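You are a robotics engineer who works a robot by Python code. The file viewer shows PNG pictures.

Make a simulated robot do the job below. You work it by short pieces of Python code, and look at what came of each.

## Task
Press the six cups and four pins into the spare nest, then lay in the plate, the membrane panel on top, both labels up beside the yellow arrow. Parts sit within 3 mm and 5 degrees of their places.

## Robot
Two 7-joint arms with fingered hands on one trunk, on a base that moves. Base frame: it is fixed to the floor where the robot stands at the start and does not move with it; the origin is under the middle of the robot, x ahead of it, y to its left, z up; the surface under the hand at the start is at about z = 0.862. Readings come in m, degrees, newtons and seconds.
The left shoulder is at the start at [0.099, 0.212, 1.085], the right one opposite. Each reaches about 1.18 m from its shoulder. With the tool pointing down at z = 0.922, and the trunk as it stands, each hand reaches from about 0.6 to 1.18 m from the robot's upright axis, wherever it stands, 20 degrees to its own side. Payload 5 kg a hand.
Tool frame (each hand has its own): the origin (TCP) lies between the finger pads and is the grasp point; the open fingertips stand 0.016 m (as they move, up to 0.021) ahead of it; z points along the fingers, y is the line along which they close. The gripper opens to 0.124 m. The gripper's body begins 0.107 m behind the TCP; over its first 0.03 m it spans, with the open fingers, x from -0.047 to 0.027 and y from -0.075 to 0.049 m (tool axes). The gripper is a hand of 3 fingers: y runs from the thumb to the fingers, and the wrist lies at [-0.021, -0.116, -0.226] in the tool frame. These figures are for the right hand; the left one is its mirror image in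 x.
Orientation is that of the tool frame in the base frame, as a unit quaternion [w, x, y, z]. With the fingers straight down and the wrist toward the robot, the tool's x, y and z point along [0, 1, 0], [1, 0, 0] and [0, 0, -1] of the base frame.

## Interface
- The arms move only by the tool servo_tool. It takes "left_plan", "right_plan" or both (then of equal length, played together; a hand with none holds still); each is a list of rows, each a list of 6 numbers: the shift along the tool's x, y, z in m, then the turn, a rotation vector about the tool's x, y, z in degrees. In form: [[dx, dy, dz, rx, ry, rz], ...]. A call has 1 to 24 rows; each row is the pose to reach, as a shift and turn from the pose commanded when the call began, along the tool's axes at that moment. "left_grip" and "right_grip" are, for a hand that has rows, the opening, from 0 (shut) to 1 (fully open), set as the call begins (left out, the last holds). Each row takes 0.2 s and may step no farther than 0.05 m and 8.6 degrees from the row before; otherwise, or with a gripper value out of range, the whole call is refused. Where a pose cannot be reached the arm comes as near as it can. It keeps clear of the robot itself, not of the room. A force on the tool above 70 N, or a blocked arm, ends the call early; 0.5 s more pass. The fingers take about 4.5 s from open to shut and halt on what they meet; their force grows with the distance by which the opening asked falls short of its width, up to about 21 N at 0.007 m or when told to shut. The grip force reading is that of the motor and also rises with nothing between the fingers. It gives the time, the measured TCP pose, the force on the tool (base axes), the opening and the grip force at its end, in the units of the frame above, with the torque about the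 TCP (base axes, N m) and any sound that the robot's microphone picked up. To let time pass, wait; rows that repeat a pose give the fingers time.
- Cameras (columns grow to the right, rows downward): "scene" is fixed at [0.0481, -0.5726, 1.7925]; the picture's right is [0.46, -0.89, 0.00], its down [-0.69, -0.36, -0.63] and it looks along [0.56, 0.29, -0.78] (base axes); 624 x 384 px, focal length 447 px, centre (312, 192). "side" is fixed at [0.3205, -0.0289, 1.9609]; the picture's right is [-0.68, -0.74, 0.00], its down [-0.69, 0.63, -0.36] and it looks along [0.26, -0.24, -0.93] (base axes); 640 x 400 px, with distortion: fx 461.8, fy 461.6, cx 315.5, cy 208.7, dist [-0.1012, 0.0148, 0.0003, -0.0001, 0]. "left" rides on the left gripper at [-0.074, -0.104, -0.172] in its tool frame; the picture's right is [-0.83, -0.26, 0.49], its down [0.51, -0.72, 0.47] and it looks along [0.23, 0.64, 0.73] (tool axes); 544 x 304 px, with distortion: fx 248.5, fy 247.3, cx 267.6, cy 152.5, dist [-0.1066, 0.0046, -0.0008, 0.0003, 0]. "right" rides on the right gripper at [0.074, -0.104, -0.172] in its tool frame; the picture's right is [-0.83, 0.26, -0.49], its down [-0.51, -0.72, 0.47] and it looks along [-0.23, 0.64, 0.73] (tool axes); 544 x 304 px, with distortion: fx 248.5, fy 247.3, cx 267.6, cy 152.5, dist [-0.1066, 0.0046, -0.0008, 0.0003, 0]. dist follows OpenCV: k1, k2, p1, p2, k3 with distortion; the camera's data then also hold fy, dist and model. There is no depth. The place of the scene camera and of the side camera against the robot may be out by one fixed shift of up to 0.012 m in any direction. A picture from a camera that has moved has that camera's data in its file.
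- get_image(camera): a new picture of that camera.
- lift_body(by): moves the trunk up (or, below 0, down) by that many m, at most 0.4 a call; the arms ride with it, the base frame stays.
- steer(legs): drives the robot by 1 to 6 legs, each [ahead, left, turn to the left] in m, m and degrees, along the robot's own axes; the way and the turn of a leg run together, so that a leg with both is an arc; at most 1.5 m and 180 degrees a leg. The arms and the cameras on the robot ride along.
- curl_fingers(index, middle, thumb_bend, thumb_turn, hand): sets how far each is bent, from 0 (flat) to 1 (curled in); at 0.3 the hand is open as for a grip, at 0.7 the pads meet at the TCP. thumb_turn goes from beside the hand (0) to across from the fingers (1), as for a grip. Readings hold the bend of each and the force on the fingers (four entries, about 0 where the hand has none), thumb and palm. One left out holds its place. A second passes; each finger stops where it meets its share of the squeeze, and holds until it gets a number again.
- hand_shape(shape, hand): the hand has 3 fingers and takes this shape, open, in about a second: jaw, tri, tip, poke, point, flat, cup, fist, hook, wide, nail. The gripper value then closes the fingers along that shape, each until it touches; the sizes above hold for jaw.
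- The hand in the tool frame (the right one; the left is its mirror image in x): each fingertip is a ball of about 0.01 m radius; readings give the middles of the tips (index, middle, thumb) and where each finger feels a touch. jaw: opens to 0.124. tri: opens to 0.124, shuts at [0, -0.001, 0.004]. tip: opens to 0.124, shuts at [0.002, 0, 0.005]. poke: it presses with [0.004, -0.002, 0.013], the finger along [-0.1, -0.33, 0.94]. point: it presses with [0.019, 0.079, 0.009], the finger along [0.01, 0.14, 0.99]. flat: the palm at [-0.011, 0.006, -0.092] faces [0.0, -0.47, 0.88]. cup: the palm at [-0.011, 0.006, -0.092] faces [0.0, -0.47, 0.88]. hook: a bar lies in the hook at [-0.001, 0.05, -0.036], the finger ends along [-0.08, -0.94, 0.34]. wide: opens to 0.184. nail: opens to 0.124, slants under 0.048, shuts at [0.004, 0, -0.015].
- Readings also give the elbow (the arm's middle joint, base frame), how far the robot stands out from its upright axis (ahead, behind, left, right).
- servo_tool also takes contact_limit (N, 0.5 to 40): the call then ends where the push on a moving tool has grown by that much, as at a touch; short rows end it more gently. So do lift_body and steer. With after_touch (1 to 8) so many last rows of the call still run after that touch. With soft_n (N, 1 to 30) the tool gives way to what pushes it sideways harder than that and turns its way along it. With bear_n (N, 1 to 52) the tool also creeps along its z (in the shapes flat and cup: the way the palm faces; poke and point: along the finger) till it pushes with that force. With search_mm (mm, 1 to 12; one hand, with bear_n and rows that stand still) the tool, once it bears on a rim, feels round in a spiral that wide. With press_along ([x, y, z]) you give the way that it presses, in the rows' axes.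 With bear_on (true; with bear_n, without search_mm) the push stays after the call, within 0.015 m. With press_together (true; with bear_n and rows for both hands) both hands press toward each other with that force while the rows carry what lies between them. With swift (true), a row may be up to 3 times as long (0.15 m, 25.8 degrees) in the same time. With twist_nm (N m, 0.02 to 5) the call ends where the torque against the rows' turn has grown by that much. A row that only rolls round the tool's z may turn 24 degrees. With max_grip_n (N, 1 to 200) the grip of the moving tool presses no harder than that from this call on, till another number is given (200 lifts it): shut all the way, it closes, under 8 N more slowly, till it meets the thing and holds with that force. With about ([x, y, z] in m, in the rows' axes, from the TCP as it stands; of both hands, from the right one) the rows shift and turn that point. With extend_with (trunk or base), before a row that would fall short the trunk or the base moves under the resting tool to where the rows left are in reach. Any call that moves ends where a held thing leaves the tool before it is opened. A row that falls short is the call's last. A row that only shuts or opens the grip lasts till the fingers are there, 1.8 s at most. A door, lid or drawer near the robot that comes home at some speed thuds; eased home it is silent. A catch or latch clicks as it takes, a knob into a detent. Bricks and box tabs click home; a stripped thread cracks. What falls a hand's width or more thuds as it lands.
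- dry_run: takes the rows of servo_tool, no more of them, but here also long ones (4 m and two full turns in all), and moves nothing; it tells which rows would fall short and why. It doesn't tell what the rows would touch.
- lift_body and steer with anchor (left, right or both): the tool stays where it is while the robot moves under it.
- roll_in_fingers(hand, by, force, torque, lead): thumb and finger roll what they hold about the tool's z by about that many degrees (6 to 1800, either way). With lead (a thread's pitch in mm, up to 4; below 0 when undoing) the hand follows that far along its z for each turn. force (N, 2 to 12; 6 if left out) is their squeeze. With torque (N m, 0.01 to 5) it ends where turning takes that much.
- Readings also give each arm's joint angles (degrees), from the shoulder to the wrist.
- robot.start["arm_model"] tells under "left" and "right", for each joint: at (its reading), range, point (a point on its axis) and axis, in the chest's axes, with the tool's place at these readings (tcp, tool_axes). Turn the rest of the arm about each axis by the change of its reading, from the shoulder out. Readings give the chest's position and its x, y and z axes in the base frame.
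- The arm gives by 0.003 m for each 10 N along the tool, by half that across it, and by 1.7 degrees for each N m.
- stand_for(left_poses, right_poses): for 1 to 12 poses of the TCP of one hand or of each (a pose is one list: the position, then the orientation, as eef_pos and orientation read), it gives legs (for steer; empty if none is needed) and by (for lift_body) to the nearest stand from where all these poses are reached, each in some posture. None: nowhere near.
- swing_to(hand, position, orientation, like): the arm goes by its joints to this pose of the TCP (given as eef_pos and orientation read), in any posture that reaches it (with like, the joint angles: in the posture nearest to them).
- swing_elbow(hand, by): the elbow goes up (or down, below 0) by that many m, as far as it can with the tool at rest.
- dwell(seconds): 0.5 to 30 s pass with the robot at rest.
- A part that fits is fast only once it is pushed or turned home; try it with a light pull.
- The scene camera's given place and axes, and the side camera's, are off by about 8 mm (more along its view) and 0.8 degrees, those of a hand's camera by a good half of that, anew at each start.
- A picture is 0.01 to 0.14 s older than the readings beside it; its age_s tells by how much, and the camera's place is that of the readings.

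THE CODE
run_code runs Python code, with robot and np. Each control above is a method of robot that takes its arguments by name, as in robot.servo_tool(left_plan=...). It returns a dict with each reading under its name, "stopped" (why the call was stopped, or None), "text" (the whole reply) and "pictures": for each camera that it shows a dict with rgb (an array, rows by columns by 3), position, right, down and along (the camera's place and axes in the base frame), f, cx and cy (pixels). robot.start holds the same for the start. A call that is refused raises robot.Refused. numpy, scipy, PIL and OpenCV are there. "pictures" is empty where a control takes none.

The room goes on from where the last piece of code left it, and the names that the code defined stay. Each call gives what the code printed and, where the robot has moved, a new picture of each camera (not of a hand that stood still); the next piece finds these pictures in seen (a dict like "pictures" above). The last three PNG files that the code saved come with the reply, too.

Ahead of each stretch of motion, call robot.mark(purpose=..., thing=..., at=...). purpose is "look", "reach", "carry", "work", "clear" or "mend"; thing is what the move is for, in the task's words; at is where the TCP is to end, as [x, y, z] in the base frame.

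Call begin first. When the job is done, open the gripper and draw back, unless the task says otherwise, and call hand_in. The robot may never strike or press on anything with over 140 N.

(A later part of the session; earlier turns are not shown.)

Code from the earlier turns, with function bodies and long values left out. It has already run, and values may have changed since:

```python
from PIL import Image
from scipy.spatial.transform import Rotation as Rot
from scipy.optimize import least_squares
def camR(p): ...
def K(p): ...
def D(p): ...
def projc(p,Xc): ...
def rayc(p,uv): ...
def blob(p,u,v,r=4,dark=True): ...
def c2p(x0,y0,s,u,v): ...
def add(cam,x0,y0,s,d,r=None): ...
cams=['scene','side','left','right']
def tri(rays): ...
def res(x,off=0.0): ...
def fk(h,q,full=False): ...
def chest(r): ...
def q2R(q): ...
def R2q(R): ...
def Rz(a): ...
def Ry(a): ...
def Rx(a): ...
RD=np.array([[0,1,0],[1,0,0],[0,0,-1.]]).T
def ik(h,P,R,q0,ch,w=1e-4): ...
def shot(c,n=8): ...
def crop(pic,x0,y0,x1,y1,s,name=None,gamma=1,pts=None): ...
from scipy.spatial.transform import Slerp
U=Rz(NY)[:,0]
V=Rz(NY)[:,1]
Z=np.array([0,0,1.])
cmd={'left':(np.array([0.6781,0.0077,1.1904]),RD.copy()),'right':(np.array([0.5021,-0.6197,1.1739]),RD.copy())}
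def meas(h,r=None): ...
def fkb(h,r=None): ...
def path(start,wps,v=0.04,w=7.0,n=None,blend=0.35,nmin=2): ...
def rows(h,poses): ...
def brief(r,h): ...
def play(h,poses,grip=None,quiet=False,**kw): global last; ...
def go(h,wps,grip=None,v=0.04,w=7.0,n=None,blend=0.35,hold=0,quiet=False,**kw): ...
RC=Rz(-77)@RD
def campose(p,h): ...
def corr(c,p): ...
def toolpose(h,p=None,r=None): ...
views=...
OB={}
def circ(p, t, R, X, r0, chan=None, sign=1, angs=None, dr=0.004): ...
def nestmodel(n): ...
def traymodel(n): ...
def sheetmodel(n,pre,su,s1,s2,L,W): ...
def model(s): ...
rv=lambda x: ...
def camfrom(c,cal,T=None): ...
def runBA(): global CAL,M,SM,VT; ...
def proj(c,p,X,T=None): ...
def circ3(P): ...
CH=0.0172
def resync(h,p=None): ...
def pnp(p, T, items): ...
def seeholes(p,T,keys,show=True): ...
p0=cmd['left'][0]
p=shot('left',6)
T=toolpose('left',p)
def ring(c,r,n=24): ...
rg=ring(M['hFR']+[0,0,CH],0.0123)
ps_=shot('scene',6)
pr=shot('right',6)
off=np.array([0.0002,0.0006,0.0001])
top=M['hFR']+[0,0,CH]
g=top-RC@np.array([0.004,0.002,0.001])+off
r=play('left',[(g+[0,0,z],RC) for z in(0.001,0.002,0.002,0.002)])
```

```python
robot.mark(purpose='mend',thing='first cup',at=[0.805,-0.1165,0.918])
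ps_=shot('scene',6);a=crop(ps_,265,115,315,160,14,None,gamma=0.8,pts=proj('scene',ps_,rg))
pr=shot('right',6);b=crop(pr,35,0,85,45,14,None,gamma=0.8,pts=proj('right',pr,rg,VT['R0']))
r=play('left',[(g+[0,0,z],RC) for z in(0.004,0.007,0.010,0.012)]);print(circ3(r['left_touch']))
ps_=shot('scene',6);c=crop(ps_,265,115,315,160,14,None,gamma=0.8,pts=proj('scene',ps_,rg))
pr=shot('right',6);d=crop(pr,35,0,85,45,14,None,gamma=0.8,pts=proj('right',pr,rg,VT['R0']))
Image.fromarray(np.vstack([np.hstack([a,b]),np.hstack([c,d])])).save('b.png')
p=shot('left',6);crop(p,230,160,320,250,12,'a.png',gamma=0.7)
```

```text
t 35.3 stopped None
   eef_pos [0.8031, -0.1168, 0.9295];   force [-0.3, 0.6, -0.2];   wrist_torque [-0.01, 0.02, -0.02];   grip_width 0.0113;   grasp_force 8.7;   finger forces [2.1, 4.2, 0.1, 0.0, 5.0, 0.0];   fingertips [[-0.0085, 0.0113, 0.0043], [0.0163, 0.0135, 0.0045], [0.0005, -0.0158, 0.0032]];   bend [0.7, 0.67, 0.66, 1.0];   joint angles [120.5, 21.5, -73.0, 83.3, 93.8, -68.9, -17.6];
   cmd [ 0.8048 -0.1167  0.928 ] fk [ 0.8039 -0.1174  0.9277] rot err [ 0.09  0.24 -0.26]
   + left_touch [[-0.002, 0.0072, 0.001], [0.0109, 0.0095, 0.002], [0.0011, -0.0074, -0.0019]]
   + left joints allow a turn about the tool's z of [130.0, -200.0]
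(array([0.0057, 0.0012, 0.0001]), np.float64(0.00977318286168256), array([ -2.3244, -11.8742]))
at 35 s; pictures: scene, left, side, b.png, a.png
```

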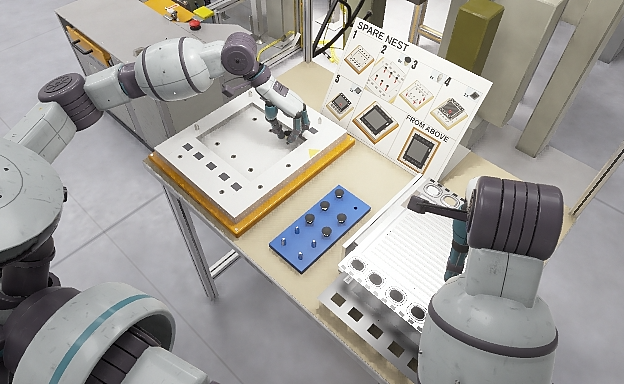

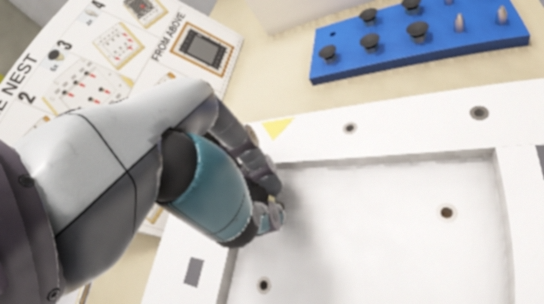

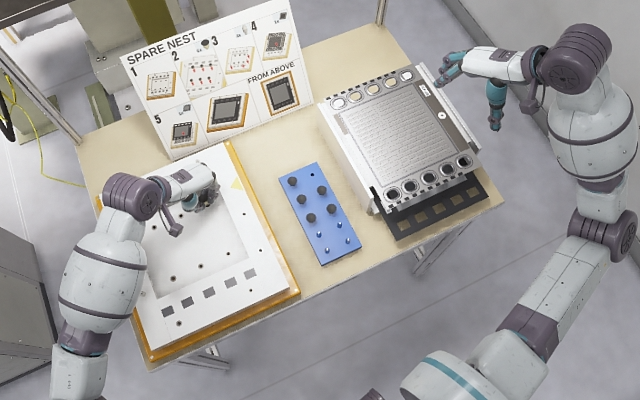

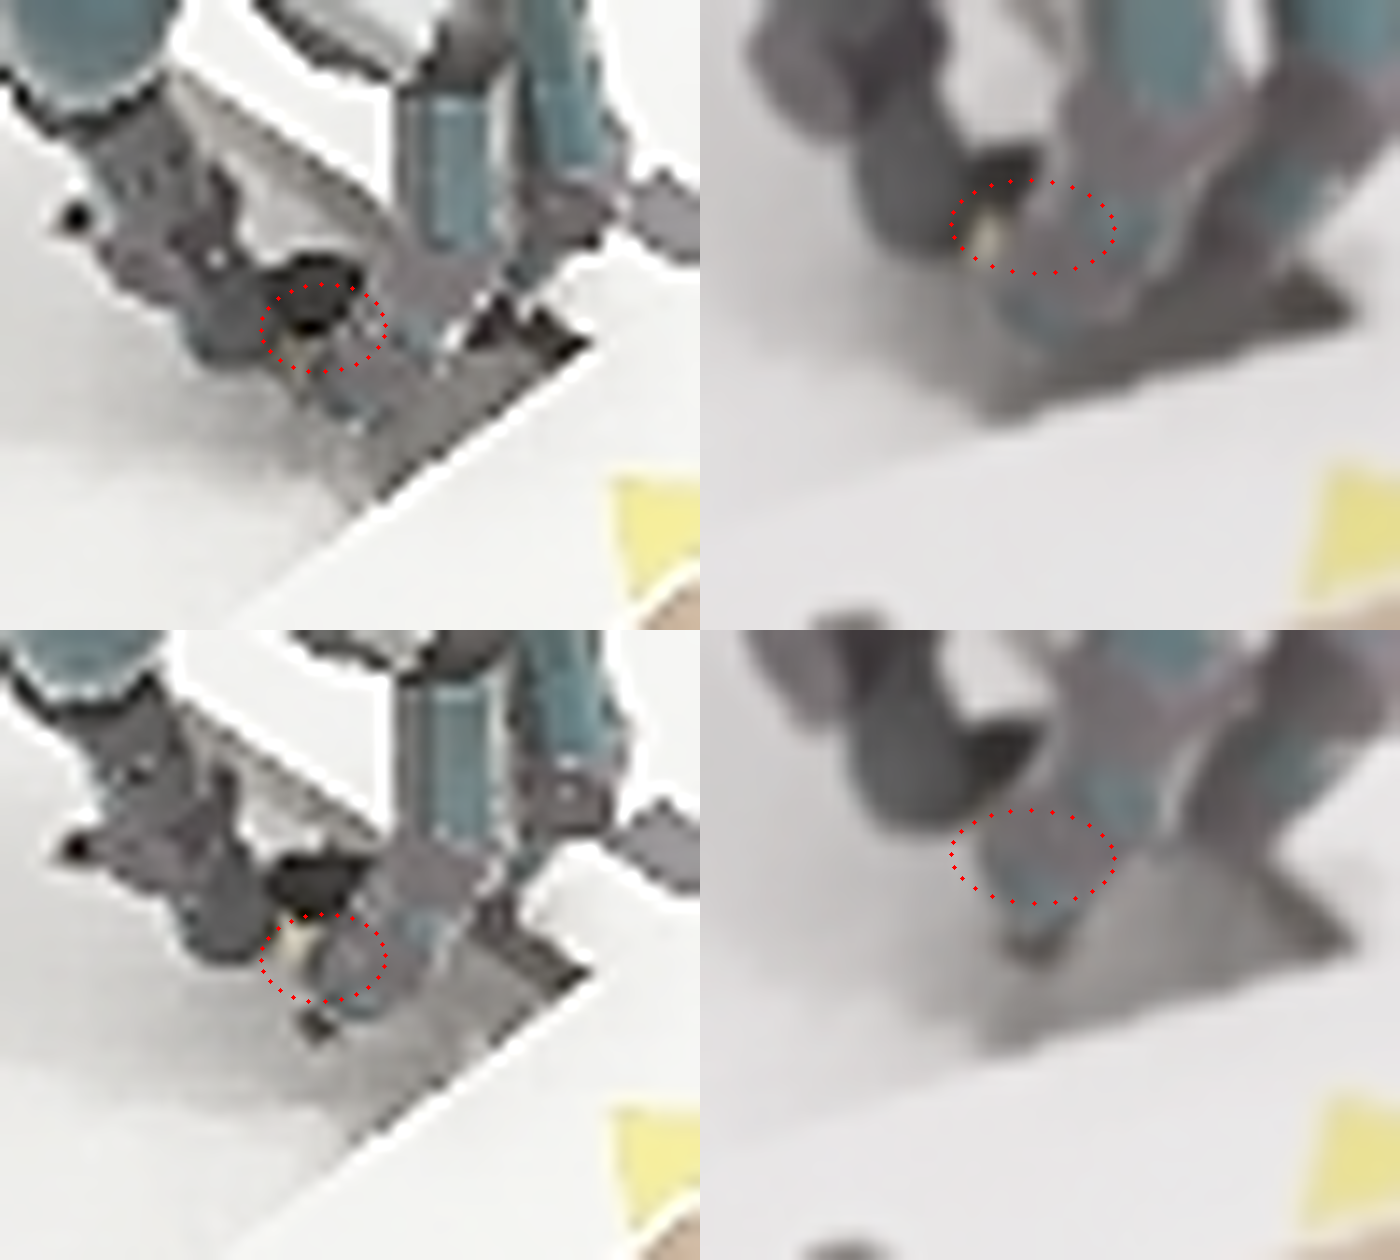

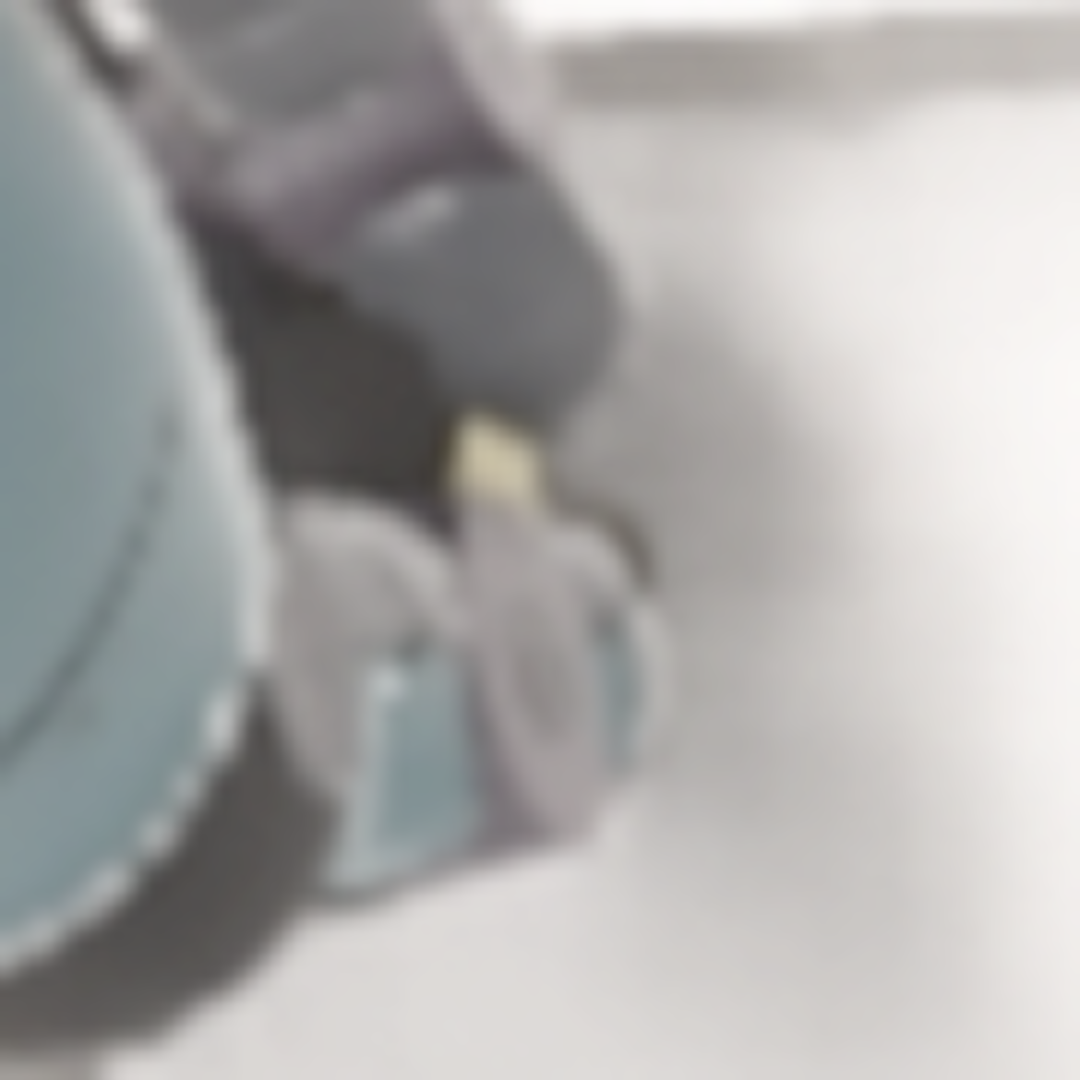

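```python
g2=g+[0,0,0.0003]
r=play('left',[(g2+[0,0,z],RC) for z in(0.009,0.005,0.002,0.0)]);print(circ3(r['left_touch']))
r=play('left',[(g2+[0,0,0.0003],RC)]*1+[(g2+[0,0,0.0008],RC)],grip=0.21)
def two(X,s=14,w=25):
    rg=ring(X,0.0123);out=[]
    for c in('scene','right','left'):
        p=shot(c,5);uv=proj(c,p,rg,VT['R0'] if c=='right' else None);u,v=uv.mean(0).astype(int)
        u=int(np.clip(u,w,p['rgb'].shape[1]-w));v=int(np.clip(v,w,p['rgb'].shape[0]-w))
        out.append(crop(p,u-w,v-w,u+w,v+w,s,None,gamma=0.8,pts=uv))
    return np.hstack(out)
a=two(top,10)
RP=RC@Rx(-8)
print(RP@np.array([0,0.05,0]))
TH=np.array([0.0003,-0.0245,0.003])
hov=top+[0,0,0.009+0.005]-RP@TH+off
r=play('left',[(g2+[0,0,0.006],RC),(g2+[0,0,0.018],RC@Rx(-2)),((g2+hov)/2*[1,1,0]+[0,0,hov[2]+0.002],RC@Rx(-6)),(hov,RP)])
b=two(top,10);Image.fromarray(np.vstack([a,b])).save('a.png')
```

```text
t 36.4 stopped None
   eef_pos [0.8044, -0.1179, 0.9178];   force [0.6, 0.1, 1.5];   wrist_torque [0.03, 0.02, 0.0];   grip_width 0.0117;   grasp_force 8.6;   finger forces [2.0, 4.5, 0.1, 0.0, 5.6, 0.0];   fingertips [[-0.0085, 0.0113, 0.0043], [0.0163, 0.0135, 0.0045], [-0.0008, -0.0143, 0.0019]];   bend [0.7, 0.67, 0.66, 1.0];   joint angles [119.7, 21.6, -73.1, 83.6, 93.2, -68.4, -17.7];
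   cmd [ 0.8048 -0.1167  0.9163] fk [ 0.8033 -0.1179  0.9175] rot err [ 0.09  0.24 -0.26]
   + left_touch [[-0.0019, 0.0083, 0.0009], [0.011, 0.0103, 0.002], [0.0009, -0.0074, -0.0003]]
   + left joints allow a turn about the tool's z of [130.0, -200.0]
(array([0.0057, 0.0016, 0.0008]), np.float64(0.010192075204022247), array([-4.0935, -5.1094]))
t 38.2 stopped None
   eef_pos [0.8041, -0.1178, 0.9178];   force [-0.1, 0.2, 0.2];   wrist_torque [0.02, -0.03, 0.0];   grip_width 0.0244;   grasp_force 0.0;   finger forces [0.0, 0.1, 0.1, 0.1, 0.0, 0.0];   fingertips [[-0.009, 0.0217, 0.0044], [0.0148, 0.0234, 0.0051], [-0.0003, -0.0236, 0.0032]];   bend [0.62, 0.62, 0.62, 1.0];   joint angles [119.7, 21.6, -73.1, 83.7, 93.2, -68.4, -17.7];
   cmd [ 0.8048 -0.1167  0.9171] fk [ 0.8025 -0.1182  0.9176] rot err [ 0.2   0.25 -0.26]
   + left joints allow a turn about the tool's z of [130.0, -200.0]
[ 0.0111 -0.0482  0.007 ]
t 39.6 stopped None
   eef_pos [0.815, -0.1416, 0.9361];   force [-0.3, 0.4, 0.8];   wrist_torque [-0.04, -0.01, -0.02];   grip_width 0.0251;   grasp_force 0.0;   finger forces [0.1, 0.0, 0.1, 0.0, 0.0, 0.0];   fingertips [[-0.009, 0.0217, 0.0044], [0.0148, 0.0234, 0.0051], [0.0013, -0.0245, 0.0043]];   bend [0.62, 0.62, 0.62, 1.0];   joint angles [117.9, 21.2, -70.2, 83.1, 94.4, -62.8, -19.6];
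   cmd [ 0.8143 -0.1411  0.9354] fk [ 0.8135 -0.1435  0.9366] rot err [ 0.12  0.22 -0.23]
   + left joints allow a turn about the tool's z of [140.0, -200.0]
at 40 s; pictures: scene, left, side, a.png
```

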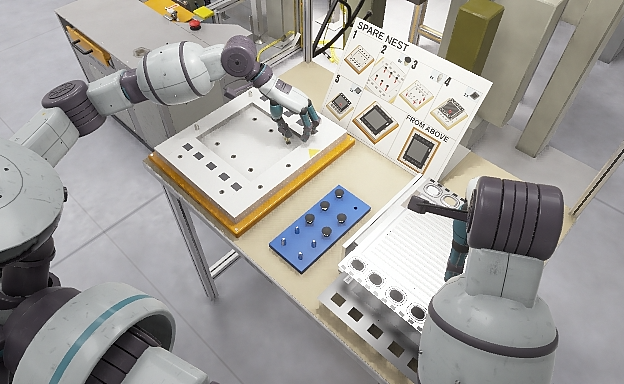

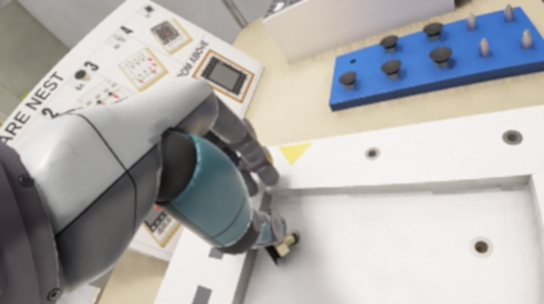

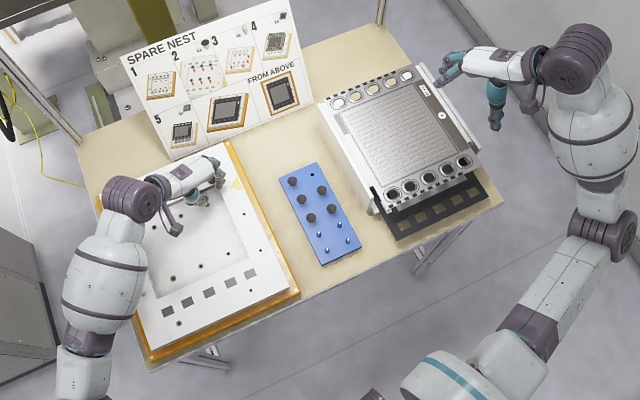

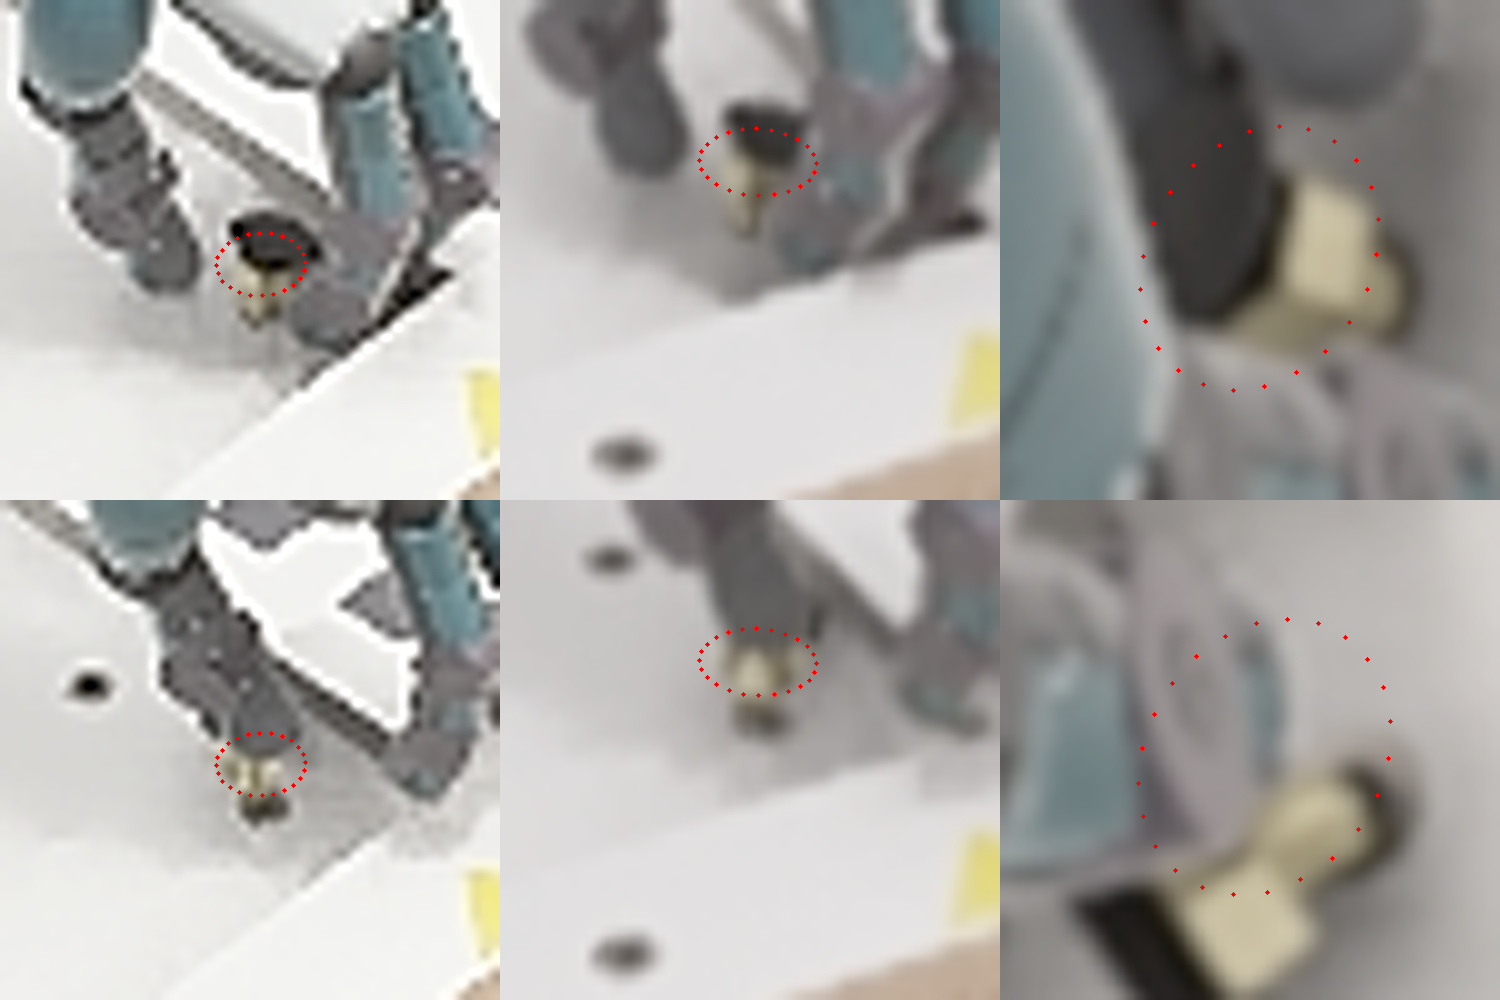

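```python
B={c:shot(c,10) for c in cams};T=toolpose('left',B['left'])
crop(B['left'],240,200,330,290,12,'a.png',gamma=0.8)
crop(B['side'],175,175,235,235,16,'b.png',gamma=0.8)
crop(B['scene'],265,115,315,160,18,'c.png',gamma=0.8)
it=seeholes(B['left'],T,['hNR','pRF','pRN'])
T2,e=pnp(B['left'],T,[(M[k],it[k],0.3) for k in it]);print(T[0],T2[0],e)
```

```text
hNR [-0.0006 -0.0012  0.    ] 0.0039 0.01 [-0.0005 -0.0012  0.    ] 0.0072 0.09
pRF [-0.0002 -0.0008  0.    ] 0.0032 0.11 [-0.0005 -0.0008  0.    ] 0.0062 0.38
pRN [-0.0003 -0.0009  0.    ] 0.0065 0.01 [-0.0003 -0.0009  0.    ] 0.0066 0.09
[ 0.8147 -0.1424  0.9364] [ 0.815  -0.1416  0.9364] [-0.1226  1.3206  0.2393 -0.318  -0.1961 -0.331 ]
at 40 s; pictures: a.png, b.png, c.png
```

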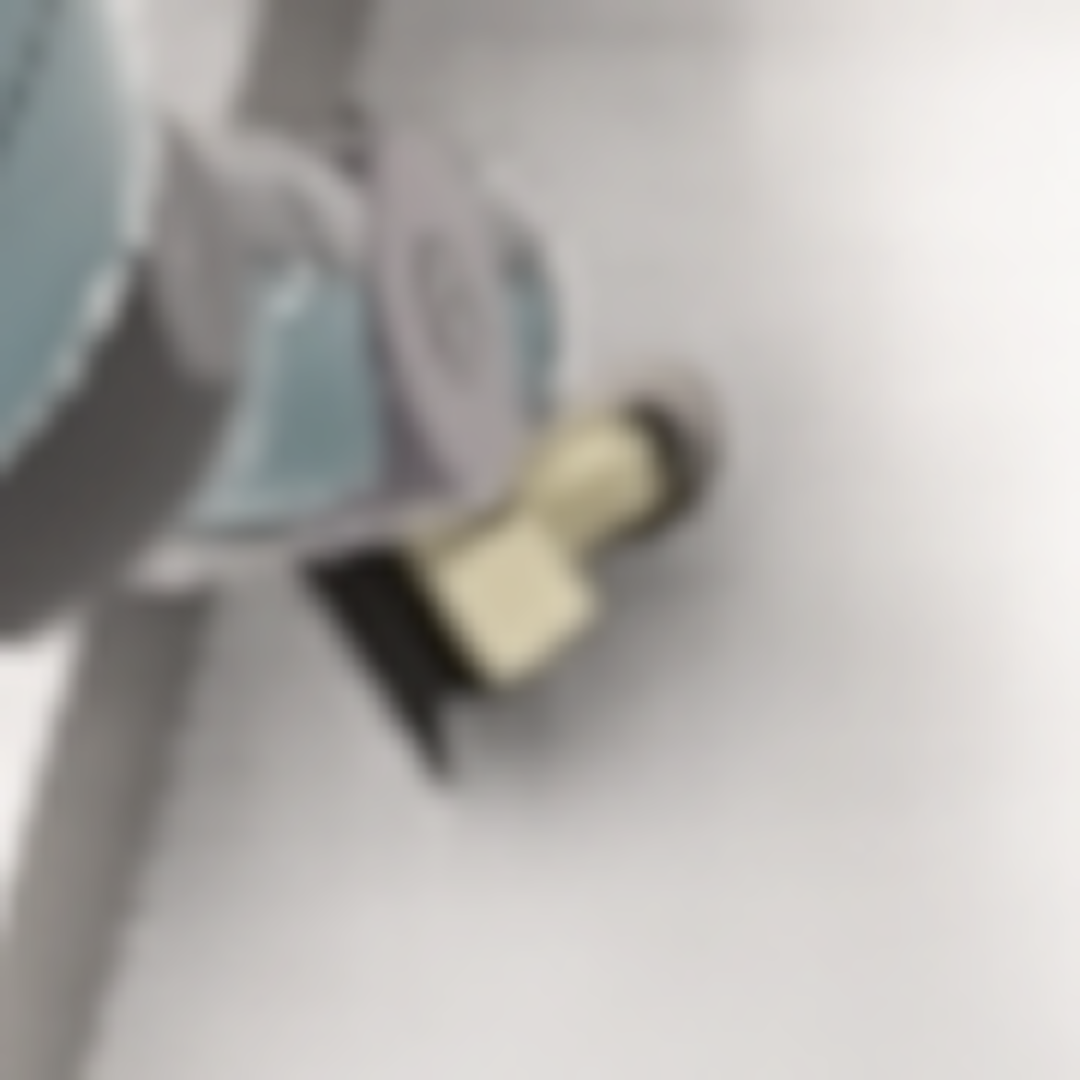

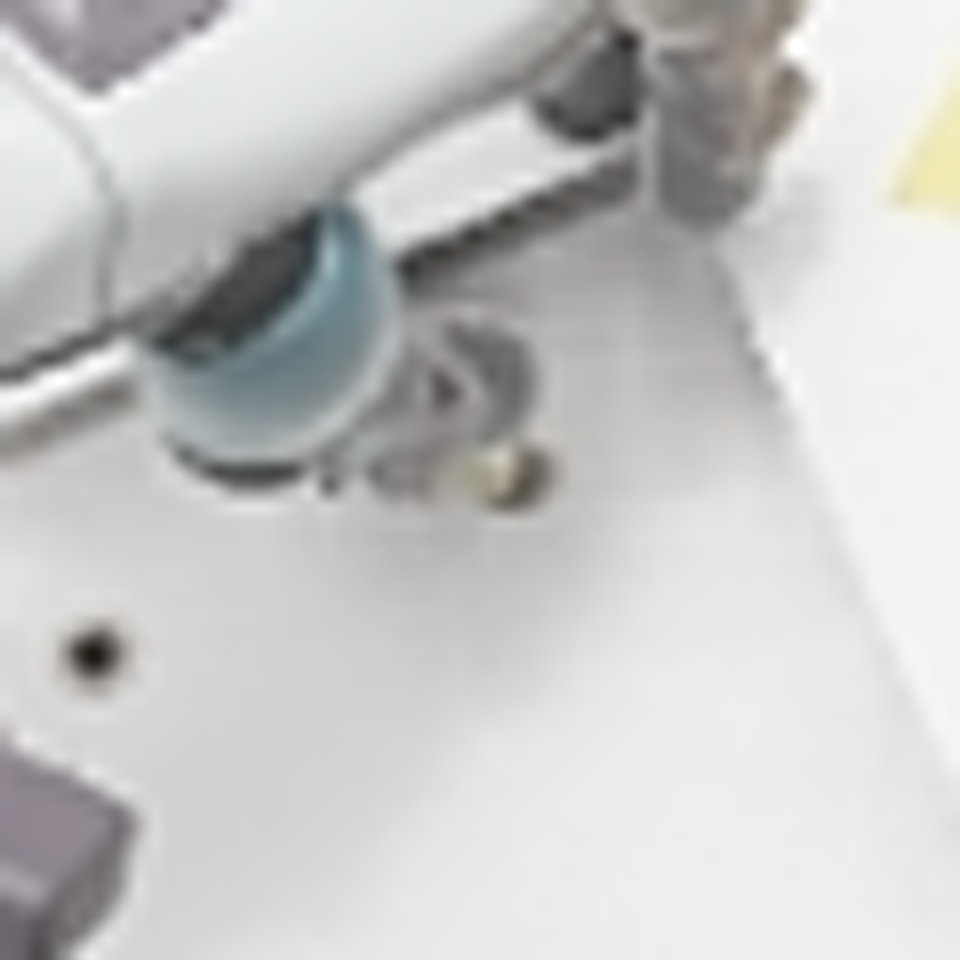

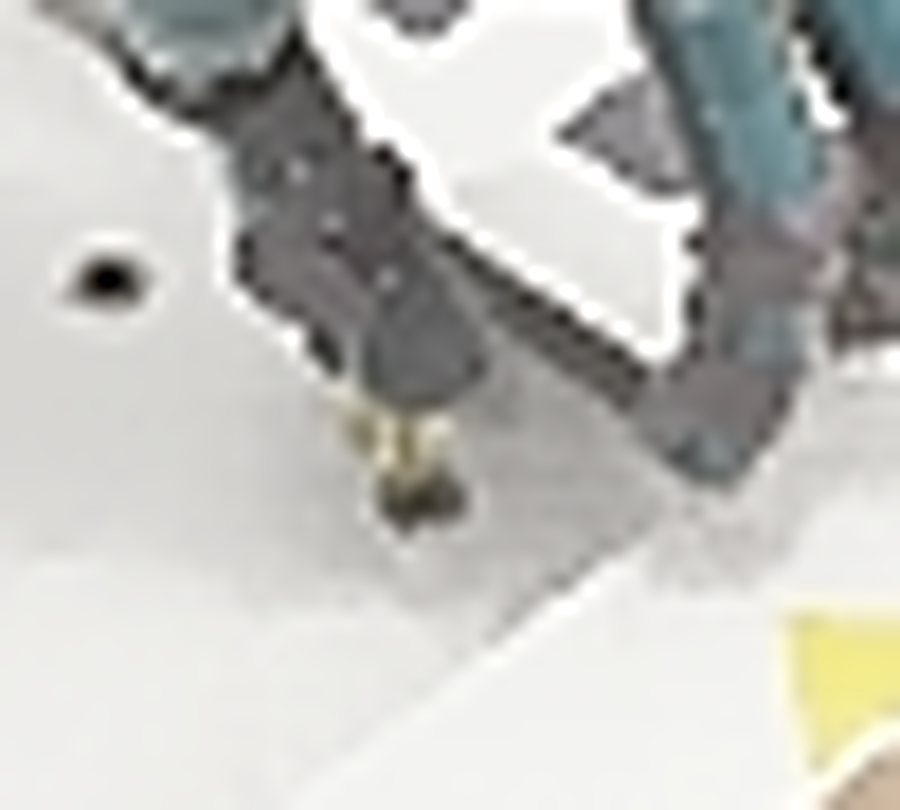

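```python
zf=SM[4];H=M['hFR']
def cupaxis(az,el): return np.array([np.cos(np.radians(az))*np.cos(np.radians(el)),np.sin(np.radians(az))*np.cos(np.radians(el)),np.sin(np.radians(el))])
def cuppts(c,n,prof=((0,0.0123),(0.007,0.007),(0.0172,0.0085),(0.027,0.0035)),N=20):
    a=np.cross(n,[0.01,0,1]);a/=np.linalg.norm(a);b=np.cross(n,a);th=np.arange(N)*2*np.pi/N
    return np.vstack([c-s*n+r*(np.outer(np.cos(th),a)+np.outer(np.sin(th),b)) for s,r in prof])
L=lambda u,v:np.array(c2p(240,200,12,u,v))
def f(x):
    n=cupaxis(x[2],x[3]);c=np.r_[x[:2],zf+0.0123*np.cos(np.radians(x[3]))]
    rim=proj('left',B['left'],cuppts(c,n,((0,0.0123),),360),T2)
    d=L(445,780)-L(298,562);d/=np.linalg.norm(d);nn=np.array([-d[1],d[0]])
    e=rim[(rim@d).argmax()]
    tip=c-x[4]*n
    return np.r_[(e-L(447,782))/0.5,((rim@nn).max()-L(350,650)@nn)/0.5,((rim@nn).max()-(rim@nn).min())/3,(proj('left',B['left'],tip,T2)[0]-L(637,452))/0.7,(proj('side',B['side'],tip)[0]-np.array(c2p(175,175,16,508,474)))/0.6,(x[4]-0.027)/0.002]
s=least_squares(f,[H[0]+0.02,H[1]+0.012,30,25,0.027],x_scale=[.001,.001,1,1,.001],diff_step=1e-4);x=s.x;print(x,s.fun)
n=cupaxis(x[2],x[3]);c=np.r_[x[:2],zf+0.0123*np.cos(np.radians(x[3]))];print('rim c',c-H,'tip',c-x[4]*n-H)
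crop(B['left'],240,200,330,290,12,'a.png',gamma=0.8,pts=proj('left',B['left'],np.vstack([cuppts(c,n),ring(H,0.007),ring(H-[0,0,0.003],0.0038)]),T2))
crop(B['left'],450,215,515,280,14,'b.png',gamma=2)
```

```text
[ 0.8275 -0.1045 33.1235 19.5758  0.025 ] [-0.1878  0.3389 -0.1171  0.6819  0.1005 -0.3773  0.0881 -0.0548 -1.0095]
rim c [0.0185 0.0138 0.0116] tip [-0.0012  0.001   0.0032]
at 40 s; pictures: a.png, b.png
```

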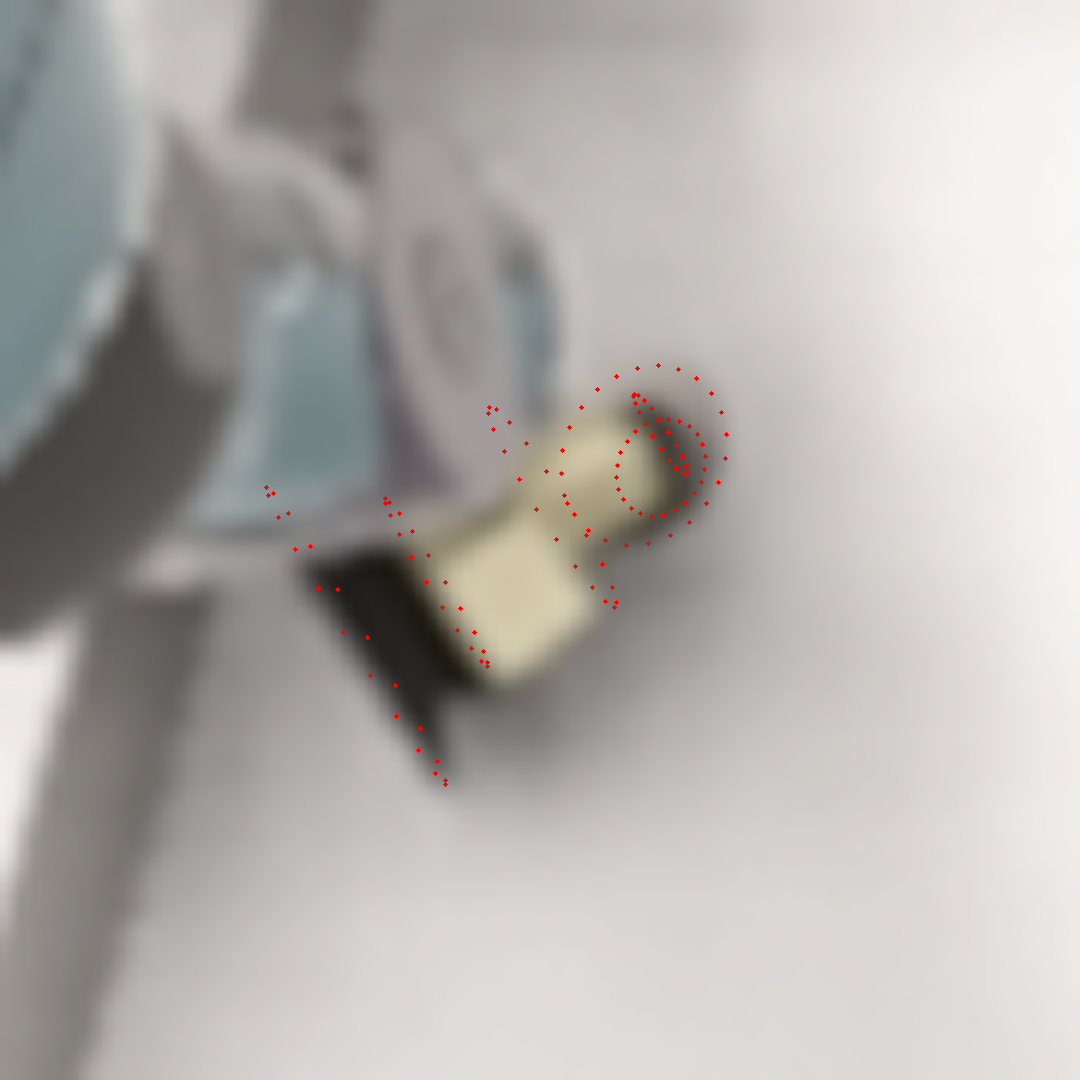

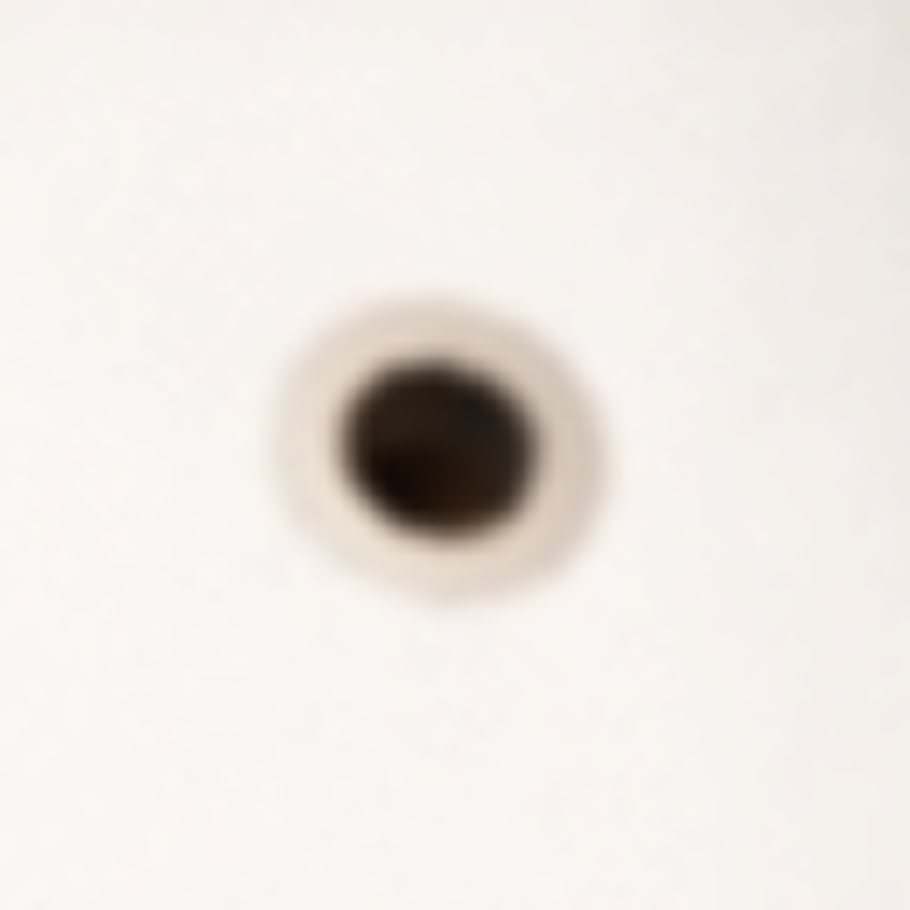

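```python
cupc=c.copy();cupn=n.copy()
RQ=Rz(-107)@RD@Rx(-16)
TH=np.array([0.0003,-0.024,0.0035])
azv=cupaxis(33,0)
b0=np.r_[cupc[:2],zf]+azv*0.0115+[0,0,0.0205]
print((b0-H)@np.c_[U,V,Z])
robot.mark(purpose='mend',thing='tipped cup',at=[float(v) for v in b0-RQ@TH])
bs=cmd['left'][0]+cmd['left'][1]@TH
Rm=Slerp([0,1],Rot.from_matrix([cmd['left'][1],RQ]))
ps=[]
for a,f_,z in[(0.1,0,0.037),(0.3,0.2,0.040),(0.52,0.5,0.041),(0.74,0.8,0.040),(0.92,1,0.038),(1,1,0.036)]:
    R=Rm(a).as_matrix();b=bs+(b0+off-bs)*f_;b[2]=zf+z;ps.append((b-R@TH,R))
r=play('left',ps)
B={c:shot(c,8) for c in cams};T=toolpose('left',B['left']);print(T[0]+T[1]@TH-b0)
def near(c,p,X,w,s,pts=None,T=None,gamma=0.8):
    if c=='right' and T is None:T=toolpose('right',p)
    u,v=proj(c,p,X,T)[0].astype(int);u=int(np.clip(u,w,p['rgb'].shape[1]-w));v=int(np.clip(v,w,p['rgb'].shape[0]-w))
    print(c,'origin',u-w,v-w,'scale',s)
    return crop(p,u-w,v-w,u+w,v+w,s,None,gamma=gamma,pts=None if pts is None else proj(c,p,pts,T))
Image.fromarray(near('left',B['left'],cupc,45,12,cuppts(cupc,cupn))).save('a.png')
Image.fromarray(np.hstack([near(c,B[c],cupc,20,13) for c in('scene','right','side')])).save('b.png')
```

```text
[0.0211 0.0274 0.0205]
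t 41.2 stopped None
   eef_pos [0.8292, -0.1196, 0.9434];   force [0.2, 0.3, 0.0];   wrist_torque [0.01, -0.02, 0.03];   grip_width 0.0251;   grasp_force 0.0;   finger forces [0.0, 0.1, 0.0, 0.0, 0.0, 0.0];   fingertips [[-0.009, 0.0217, 0.0044], [0.0148, 0.0234, 0.0051], [0.0013, -0.0245, 0.0043]];   bend [0.62, 0.62, 0.62, 1.0];   joint angles [115.0, 14.8, -61.4, 63.3, 114.8, -81.3, -60.6];
   cmd [ 0.8306 -0.1187  0.9437] fk [ 0.8308 -0.1194  0.9432] rot err [-0.26  0.11  0.15]
   + left joints allow a turn about the tool's z of [60.0, -240.0]
[-0.0002 -0.0002  0.0151]
left origin 248 181 scale 12
scene origin 266 113 scale 13
right origin 39 0 scale 13
side origin 176 180 scale 13
at 41 s; pictures: scene, left, side, a.png, b.png
```

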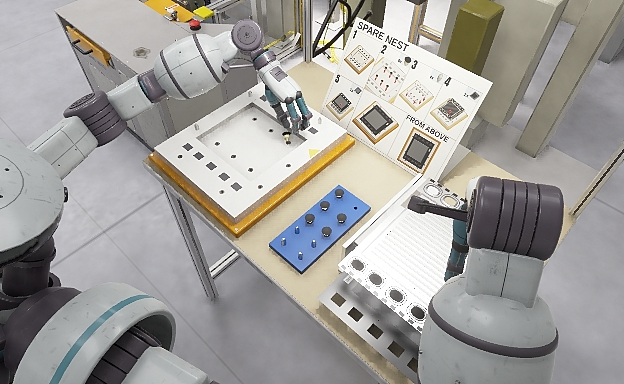

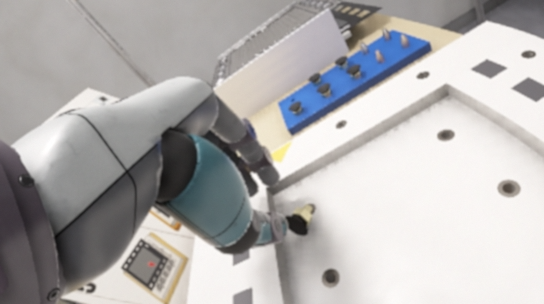

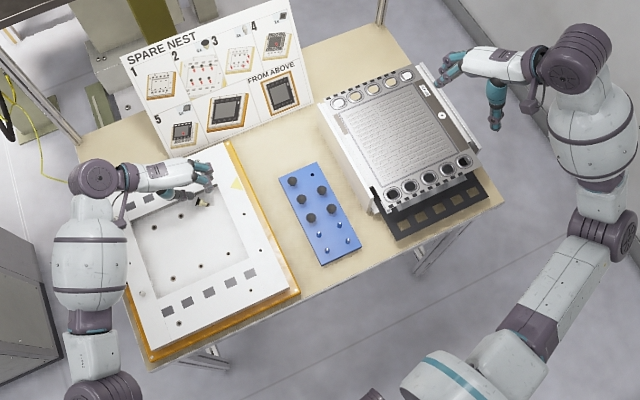

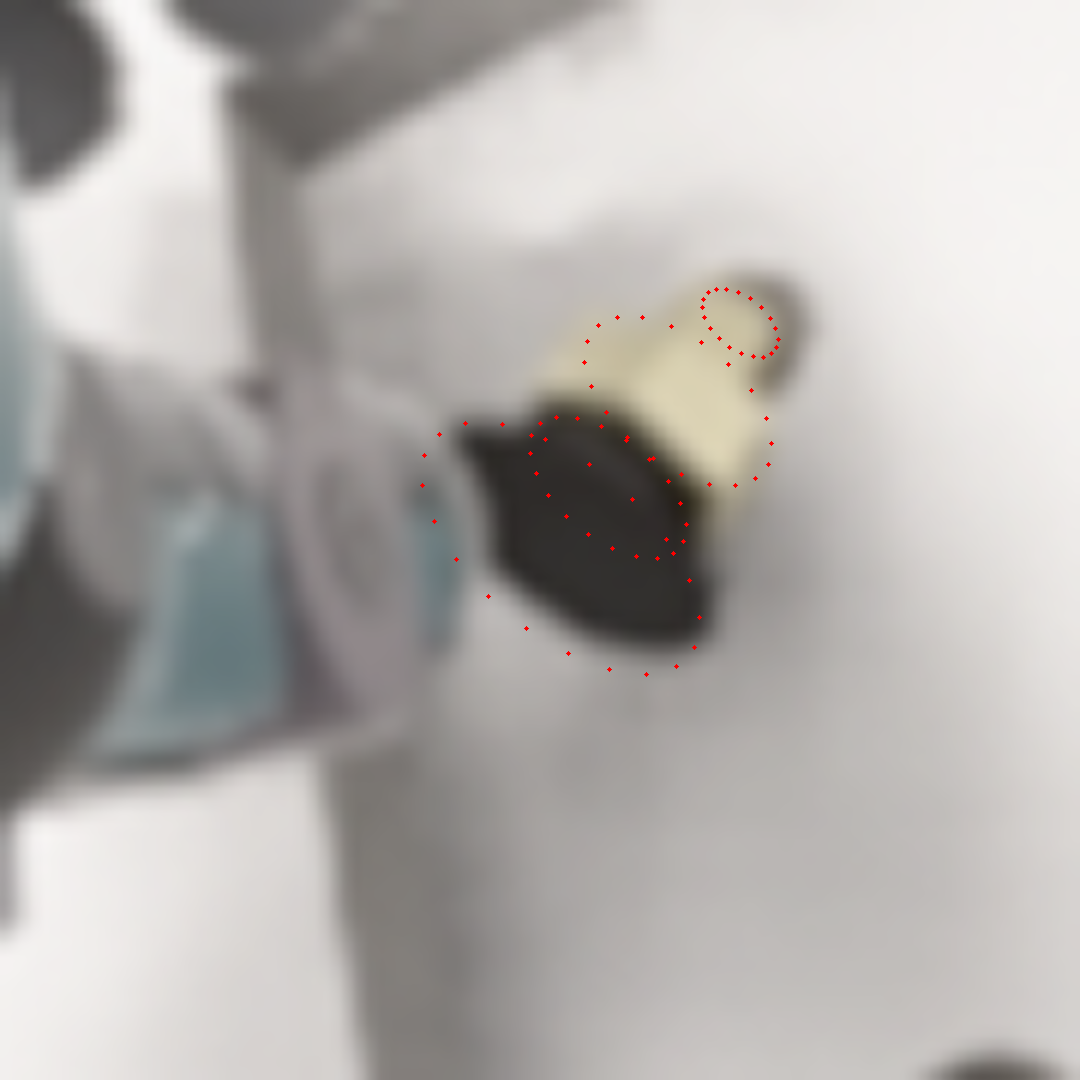

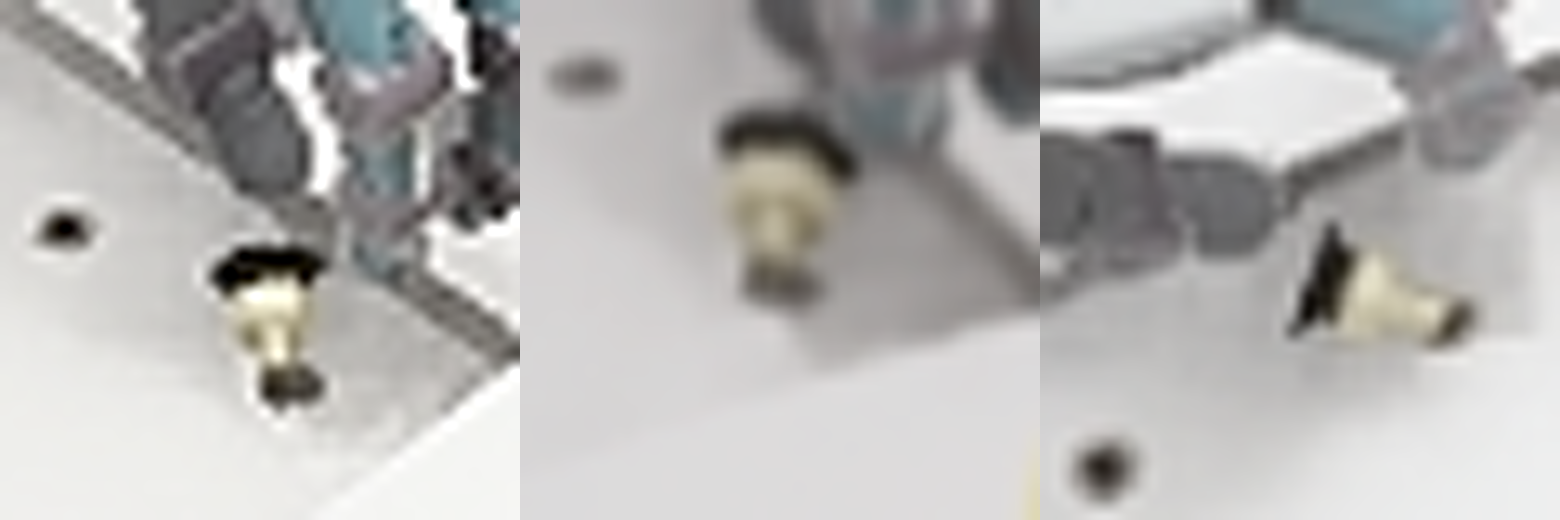

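```python
it=seeholes(B['left'],T,['hFM','hNR','hNM','pRF','pRN','pNR'])
views['L5']=dict(cam='left',p=B['left'],T=T)
for k in it:OB[('L5',k)]=(it[k],0.3)
S0=SM.copy();runBA();T=VT['L5'];H=M['hFR'];zf=SM[4]
def ray(c,p,uv,T=None):
    t,R=camfrom(c,CAL[c],T);return t,R@rayc(p,uv)[0]
def onz(rr,z): o,d=rr;return o+d*(z-o[2])/d[2]
tipr=[ray('scene',B['scene'],c2p(266,113,13,279,362)),ray('right',B['right'],c2p(39,0,13,252,243),VT['R0']),ray('side',B['side'],c2p(176,180,13,392,318)),ray('left',B['left'],c2p(248,181,12,742,312),T)]
rimr=[ray('scene',B['scene'],c2p(266,113,13,269,271)),ray('right',B['right'],c2p(39,0,13,267,148),VT['R0']),ray('side',B['side'],c2p(176,180,13,273.5,278.5)),ray('left',B['left'],c2p(248,181,12,580,533),T)]
tp=tri(tipr);rc=tri(rimr);print(tp-H,rc-H);d=rc-tp;print(np.linalg.norm(d),np.degrees(np.arctan2(d[1],d[0])),np.degrees(np.arcsin(d[2]/np.linalg.norm(d))))
for rr in tipr:print(onz(rr,tp[2])-H)
for rr in rimr:print(onz(rr,rc[2])-H)
```

```text
hFM [-0.0032 -0.0029  0.    ] 0.0055 0.26 [-0.0015 -0.002   0.    ] 0.0071 0.09
hNR [-0.0015 -0.0016  0.    ] 0.0068 0.11 [-0.0015 -0.0016  0.    ] 0.0068 0.16
hNM [-0.0019 -0.0023  0.    ] 0.0071 0.1 [-0.002  -0.0024  0.    ] 0.0071 0.08
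pRF [-0.0008 -0.0005  0.    ] 0.0059 0.19 [-0.0006 -0.0001  0.    ] 0.0057 0.27
pRN [-0.0008 -0.001   0.    ] 0.0062 0.13 [-0.0007 -0.0009  0.    ] 0.0061 0.28
pNR [-0.0013 -0.0002  0.    ] 0.0063 0.09 [-0.0013 -0.0002  0.    ] 0.0063 0.16
cost 168.80847851378587 486
scene [-0.0071  0.0011 -0.0046] [-0.4007  0.1301 -0.9178]
side [-0.0004 -0.0072 -0.0081] [-0.0578 -0.0966 -0.019 ]
left [-0.0003 -0.005  -0.0042] [ 0.1687  0.3025 -0.4137]
right [ 0.0024  0.0005 -0.0027] [0.044  0.1071 0.8527]
L0 [-0.0001 -0.     -0.001 ] [ 0.0813  0.0389 -0.0263] [0.6779 0.0077 1.1895]
R0 [0.     0.0001 0.0001] [ 0.005   0.0093 -0.0325] [ 0.502  -0.6198  1.174 ]
L1 [ 0.0003 -0.0002 -0.0001] [-0.0148  0.0015  0.0111] [ 0.6996 -0.3727  0.9499]
L2 [-0.0002 -0.0001  0.    ] [ 0.0107 -0.0001  0.0121] [ 0.6961 -0.371   0.893 ]
L3 [-0.0001 -0.0002  0.0002] [-0.0015  0.0038  0.0227] [ 0.7029 -0.3609  0.9399]
L4 [-0.0005  0.0001  0.0002] [ 0.0144  0.0389 -0.009 ] [ 0.8059 -0.1176  0.9355]
L5 [0.0006 0.0004 0.0003] [-0.0447  0.0238  0.0043] [ 0.8309 -0.1191  0.9436]
nest [  0.7616  -0.0299 -16.9518   0.9158   0.8992   0.0701   0.0711   0.1407   0.0525   0.1006   0.1771   0.087    0.1436   0.0002  -0.1      0.2058   0.1691
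   0.1035   0.1137]
tray [  0.6146  -0.3155 -16.8475   0.8755   0.8926   0.898    0.0279   0.0969   0.0548  -0.0576  -0.1024   0.127    0.0542]
sheets [  0.6122  -0.5886 -16.9121   0.9535   0.5482  -0.5751 -17.0225   0.8959   0.1689   0.1334]
[-0.0007  0.0026  0.0068] [0.018  0.0149 0.012 ]
0.023049194739952965 33.345009875245324 13.11540840262951
[-0.0004  0.002   0.0068]
[0.0023 0.0038 0.0068]
[-0.0016  0.0021  0.0068]
[-0.0021  0.0048  0.0068]
[0.0184 0.0144 0.012 ]
[0.0189 0.0161 0.012 ]
[0.0176 0.0142 0.012 ]
[0.0177 0.0162 0.012 ]
at 41 s; pictures: none, as the robot has not moved
```

```python
azv=cupaxis(33.3,0);lat=np.cross(Z,azv)
piv=np.r_[rc[:2],0.8982]-azv*0.0138
off5=cmd['left'][0]-T[0];print(off5)
def thumbat(a,h,l=0,R=RQ): return (piv+azv*a+lat*l+[0,0,h]+off5-R@TH,R)
ps=[thumbat(a,h,0.0005) for a,h in[(0.0253,0.030),(0.025,0.023),(0.0235,0.0205),(0.021,0.0205),(0.019,0.0213),(0.017,0.0223),(0.015,0.0232),(0.0135,0.0238)]]
r=play('left',ps)
def look3(X,w=20,s=13):
    global B,T
    B={c:shot(c,6) for c in cams};T=toolpose('left',B['left'])
    Image.fromarray(near('left',B['left'],X,45,10)).save('a.png')
    Image.fromarray(np.hstack([near(c,B[c],X,w,s) for c in('scene','right','side')])).save('b.png')
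look3(cupc)
```

```text
[-0.0003  0.0004  0.0001]
t 43.1 stopped None
   eef_pos [0.8172, -0.1245, 0.9336];   force [0.8, -0.5, -0.4];   wrist_torque [-0.01, -0.03, 0.01];   grip_width 0.0255;   grasp_force 0.0;   finger forces [0.1, 0.0, 0.1, 0.0, 0.3, 0.0];   fingertips [[-0.009, 0.0217, 0.0044], [0.0148, 0.0234, 0.0051], [-0.0002, -0.0234, 0.0038]];   bend [0.62, 0.62, 0.62, 1.0];   joint angles [113.7, 15.6, -61.3, 66.5, 113.8, -80.0, -59.2];
   cmd [ 0.8183 -0.124   0.9321] fk [ 0.8186 -0.1242  0.9342] rot err [ 0.08 -0.05  0.17]
   + left_touch [None, None, [-0.0037, -0.019, 0.0121]]
   + left joints allow a turn about the tool's z of [100.0, -240.0]
left origin 235 187 scale 10
scene origin 266 113 scale 13
right origin 40 0 scale 13
side origin 176 180 scale 13
at 43 s; pictures: scene, left, side, a.png, b.png
```

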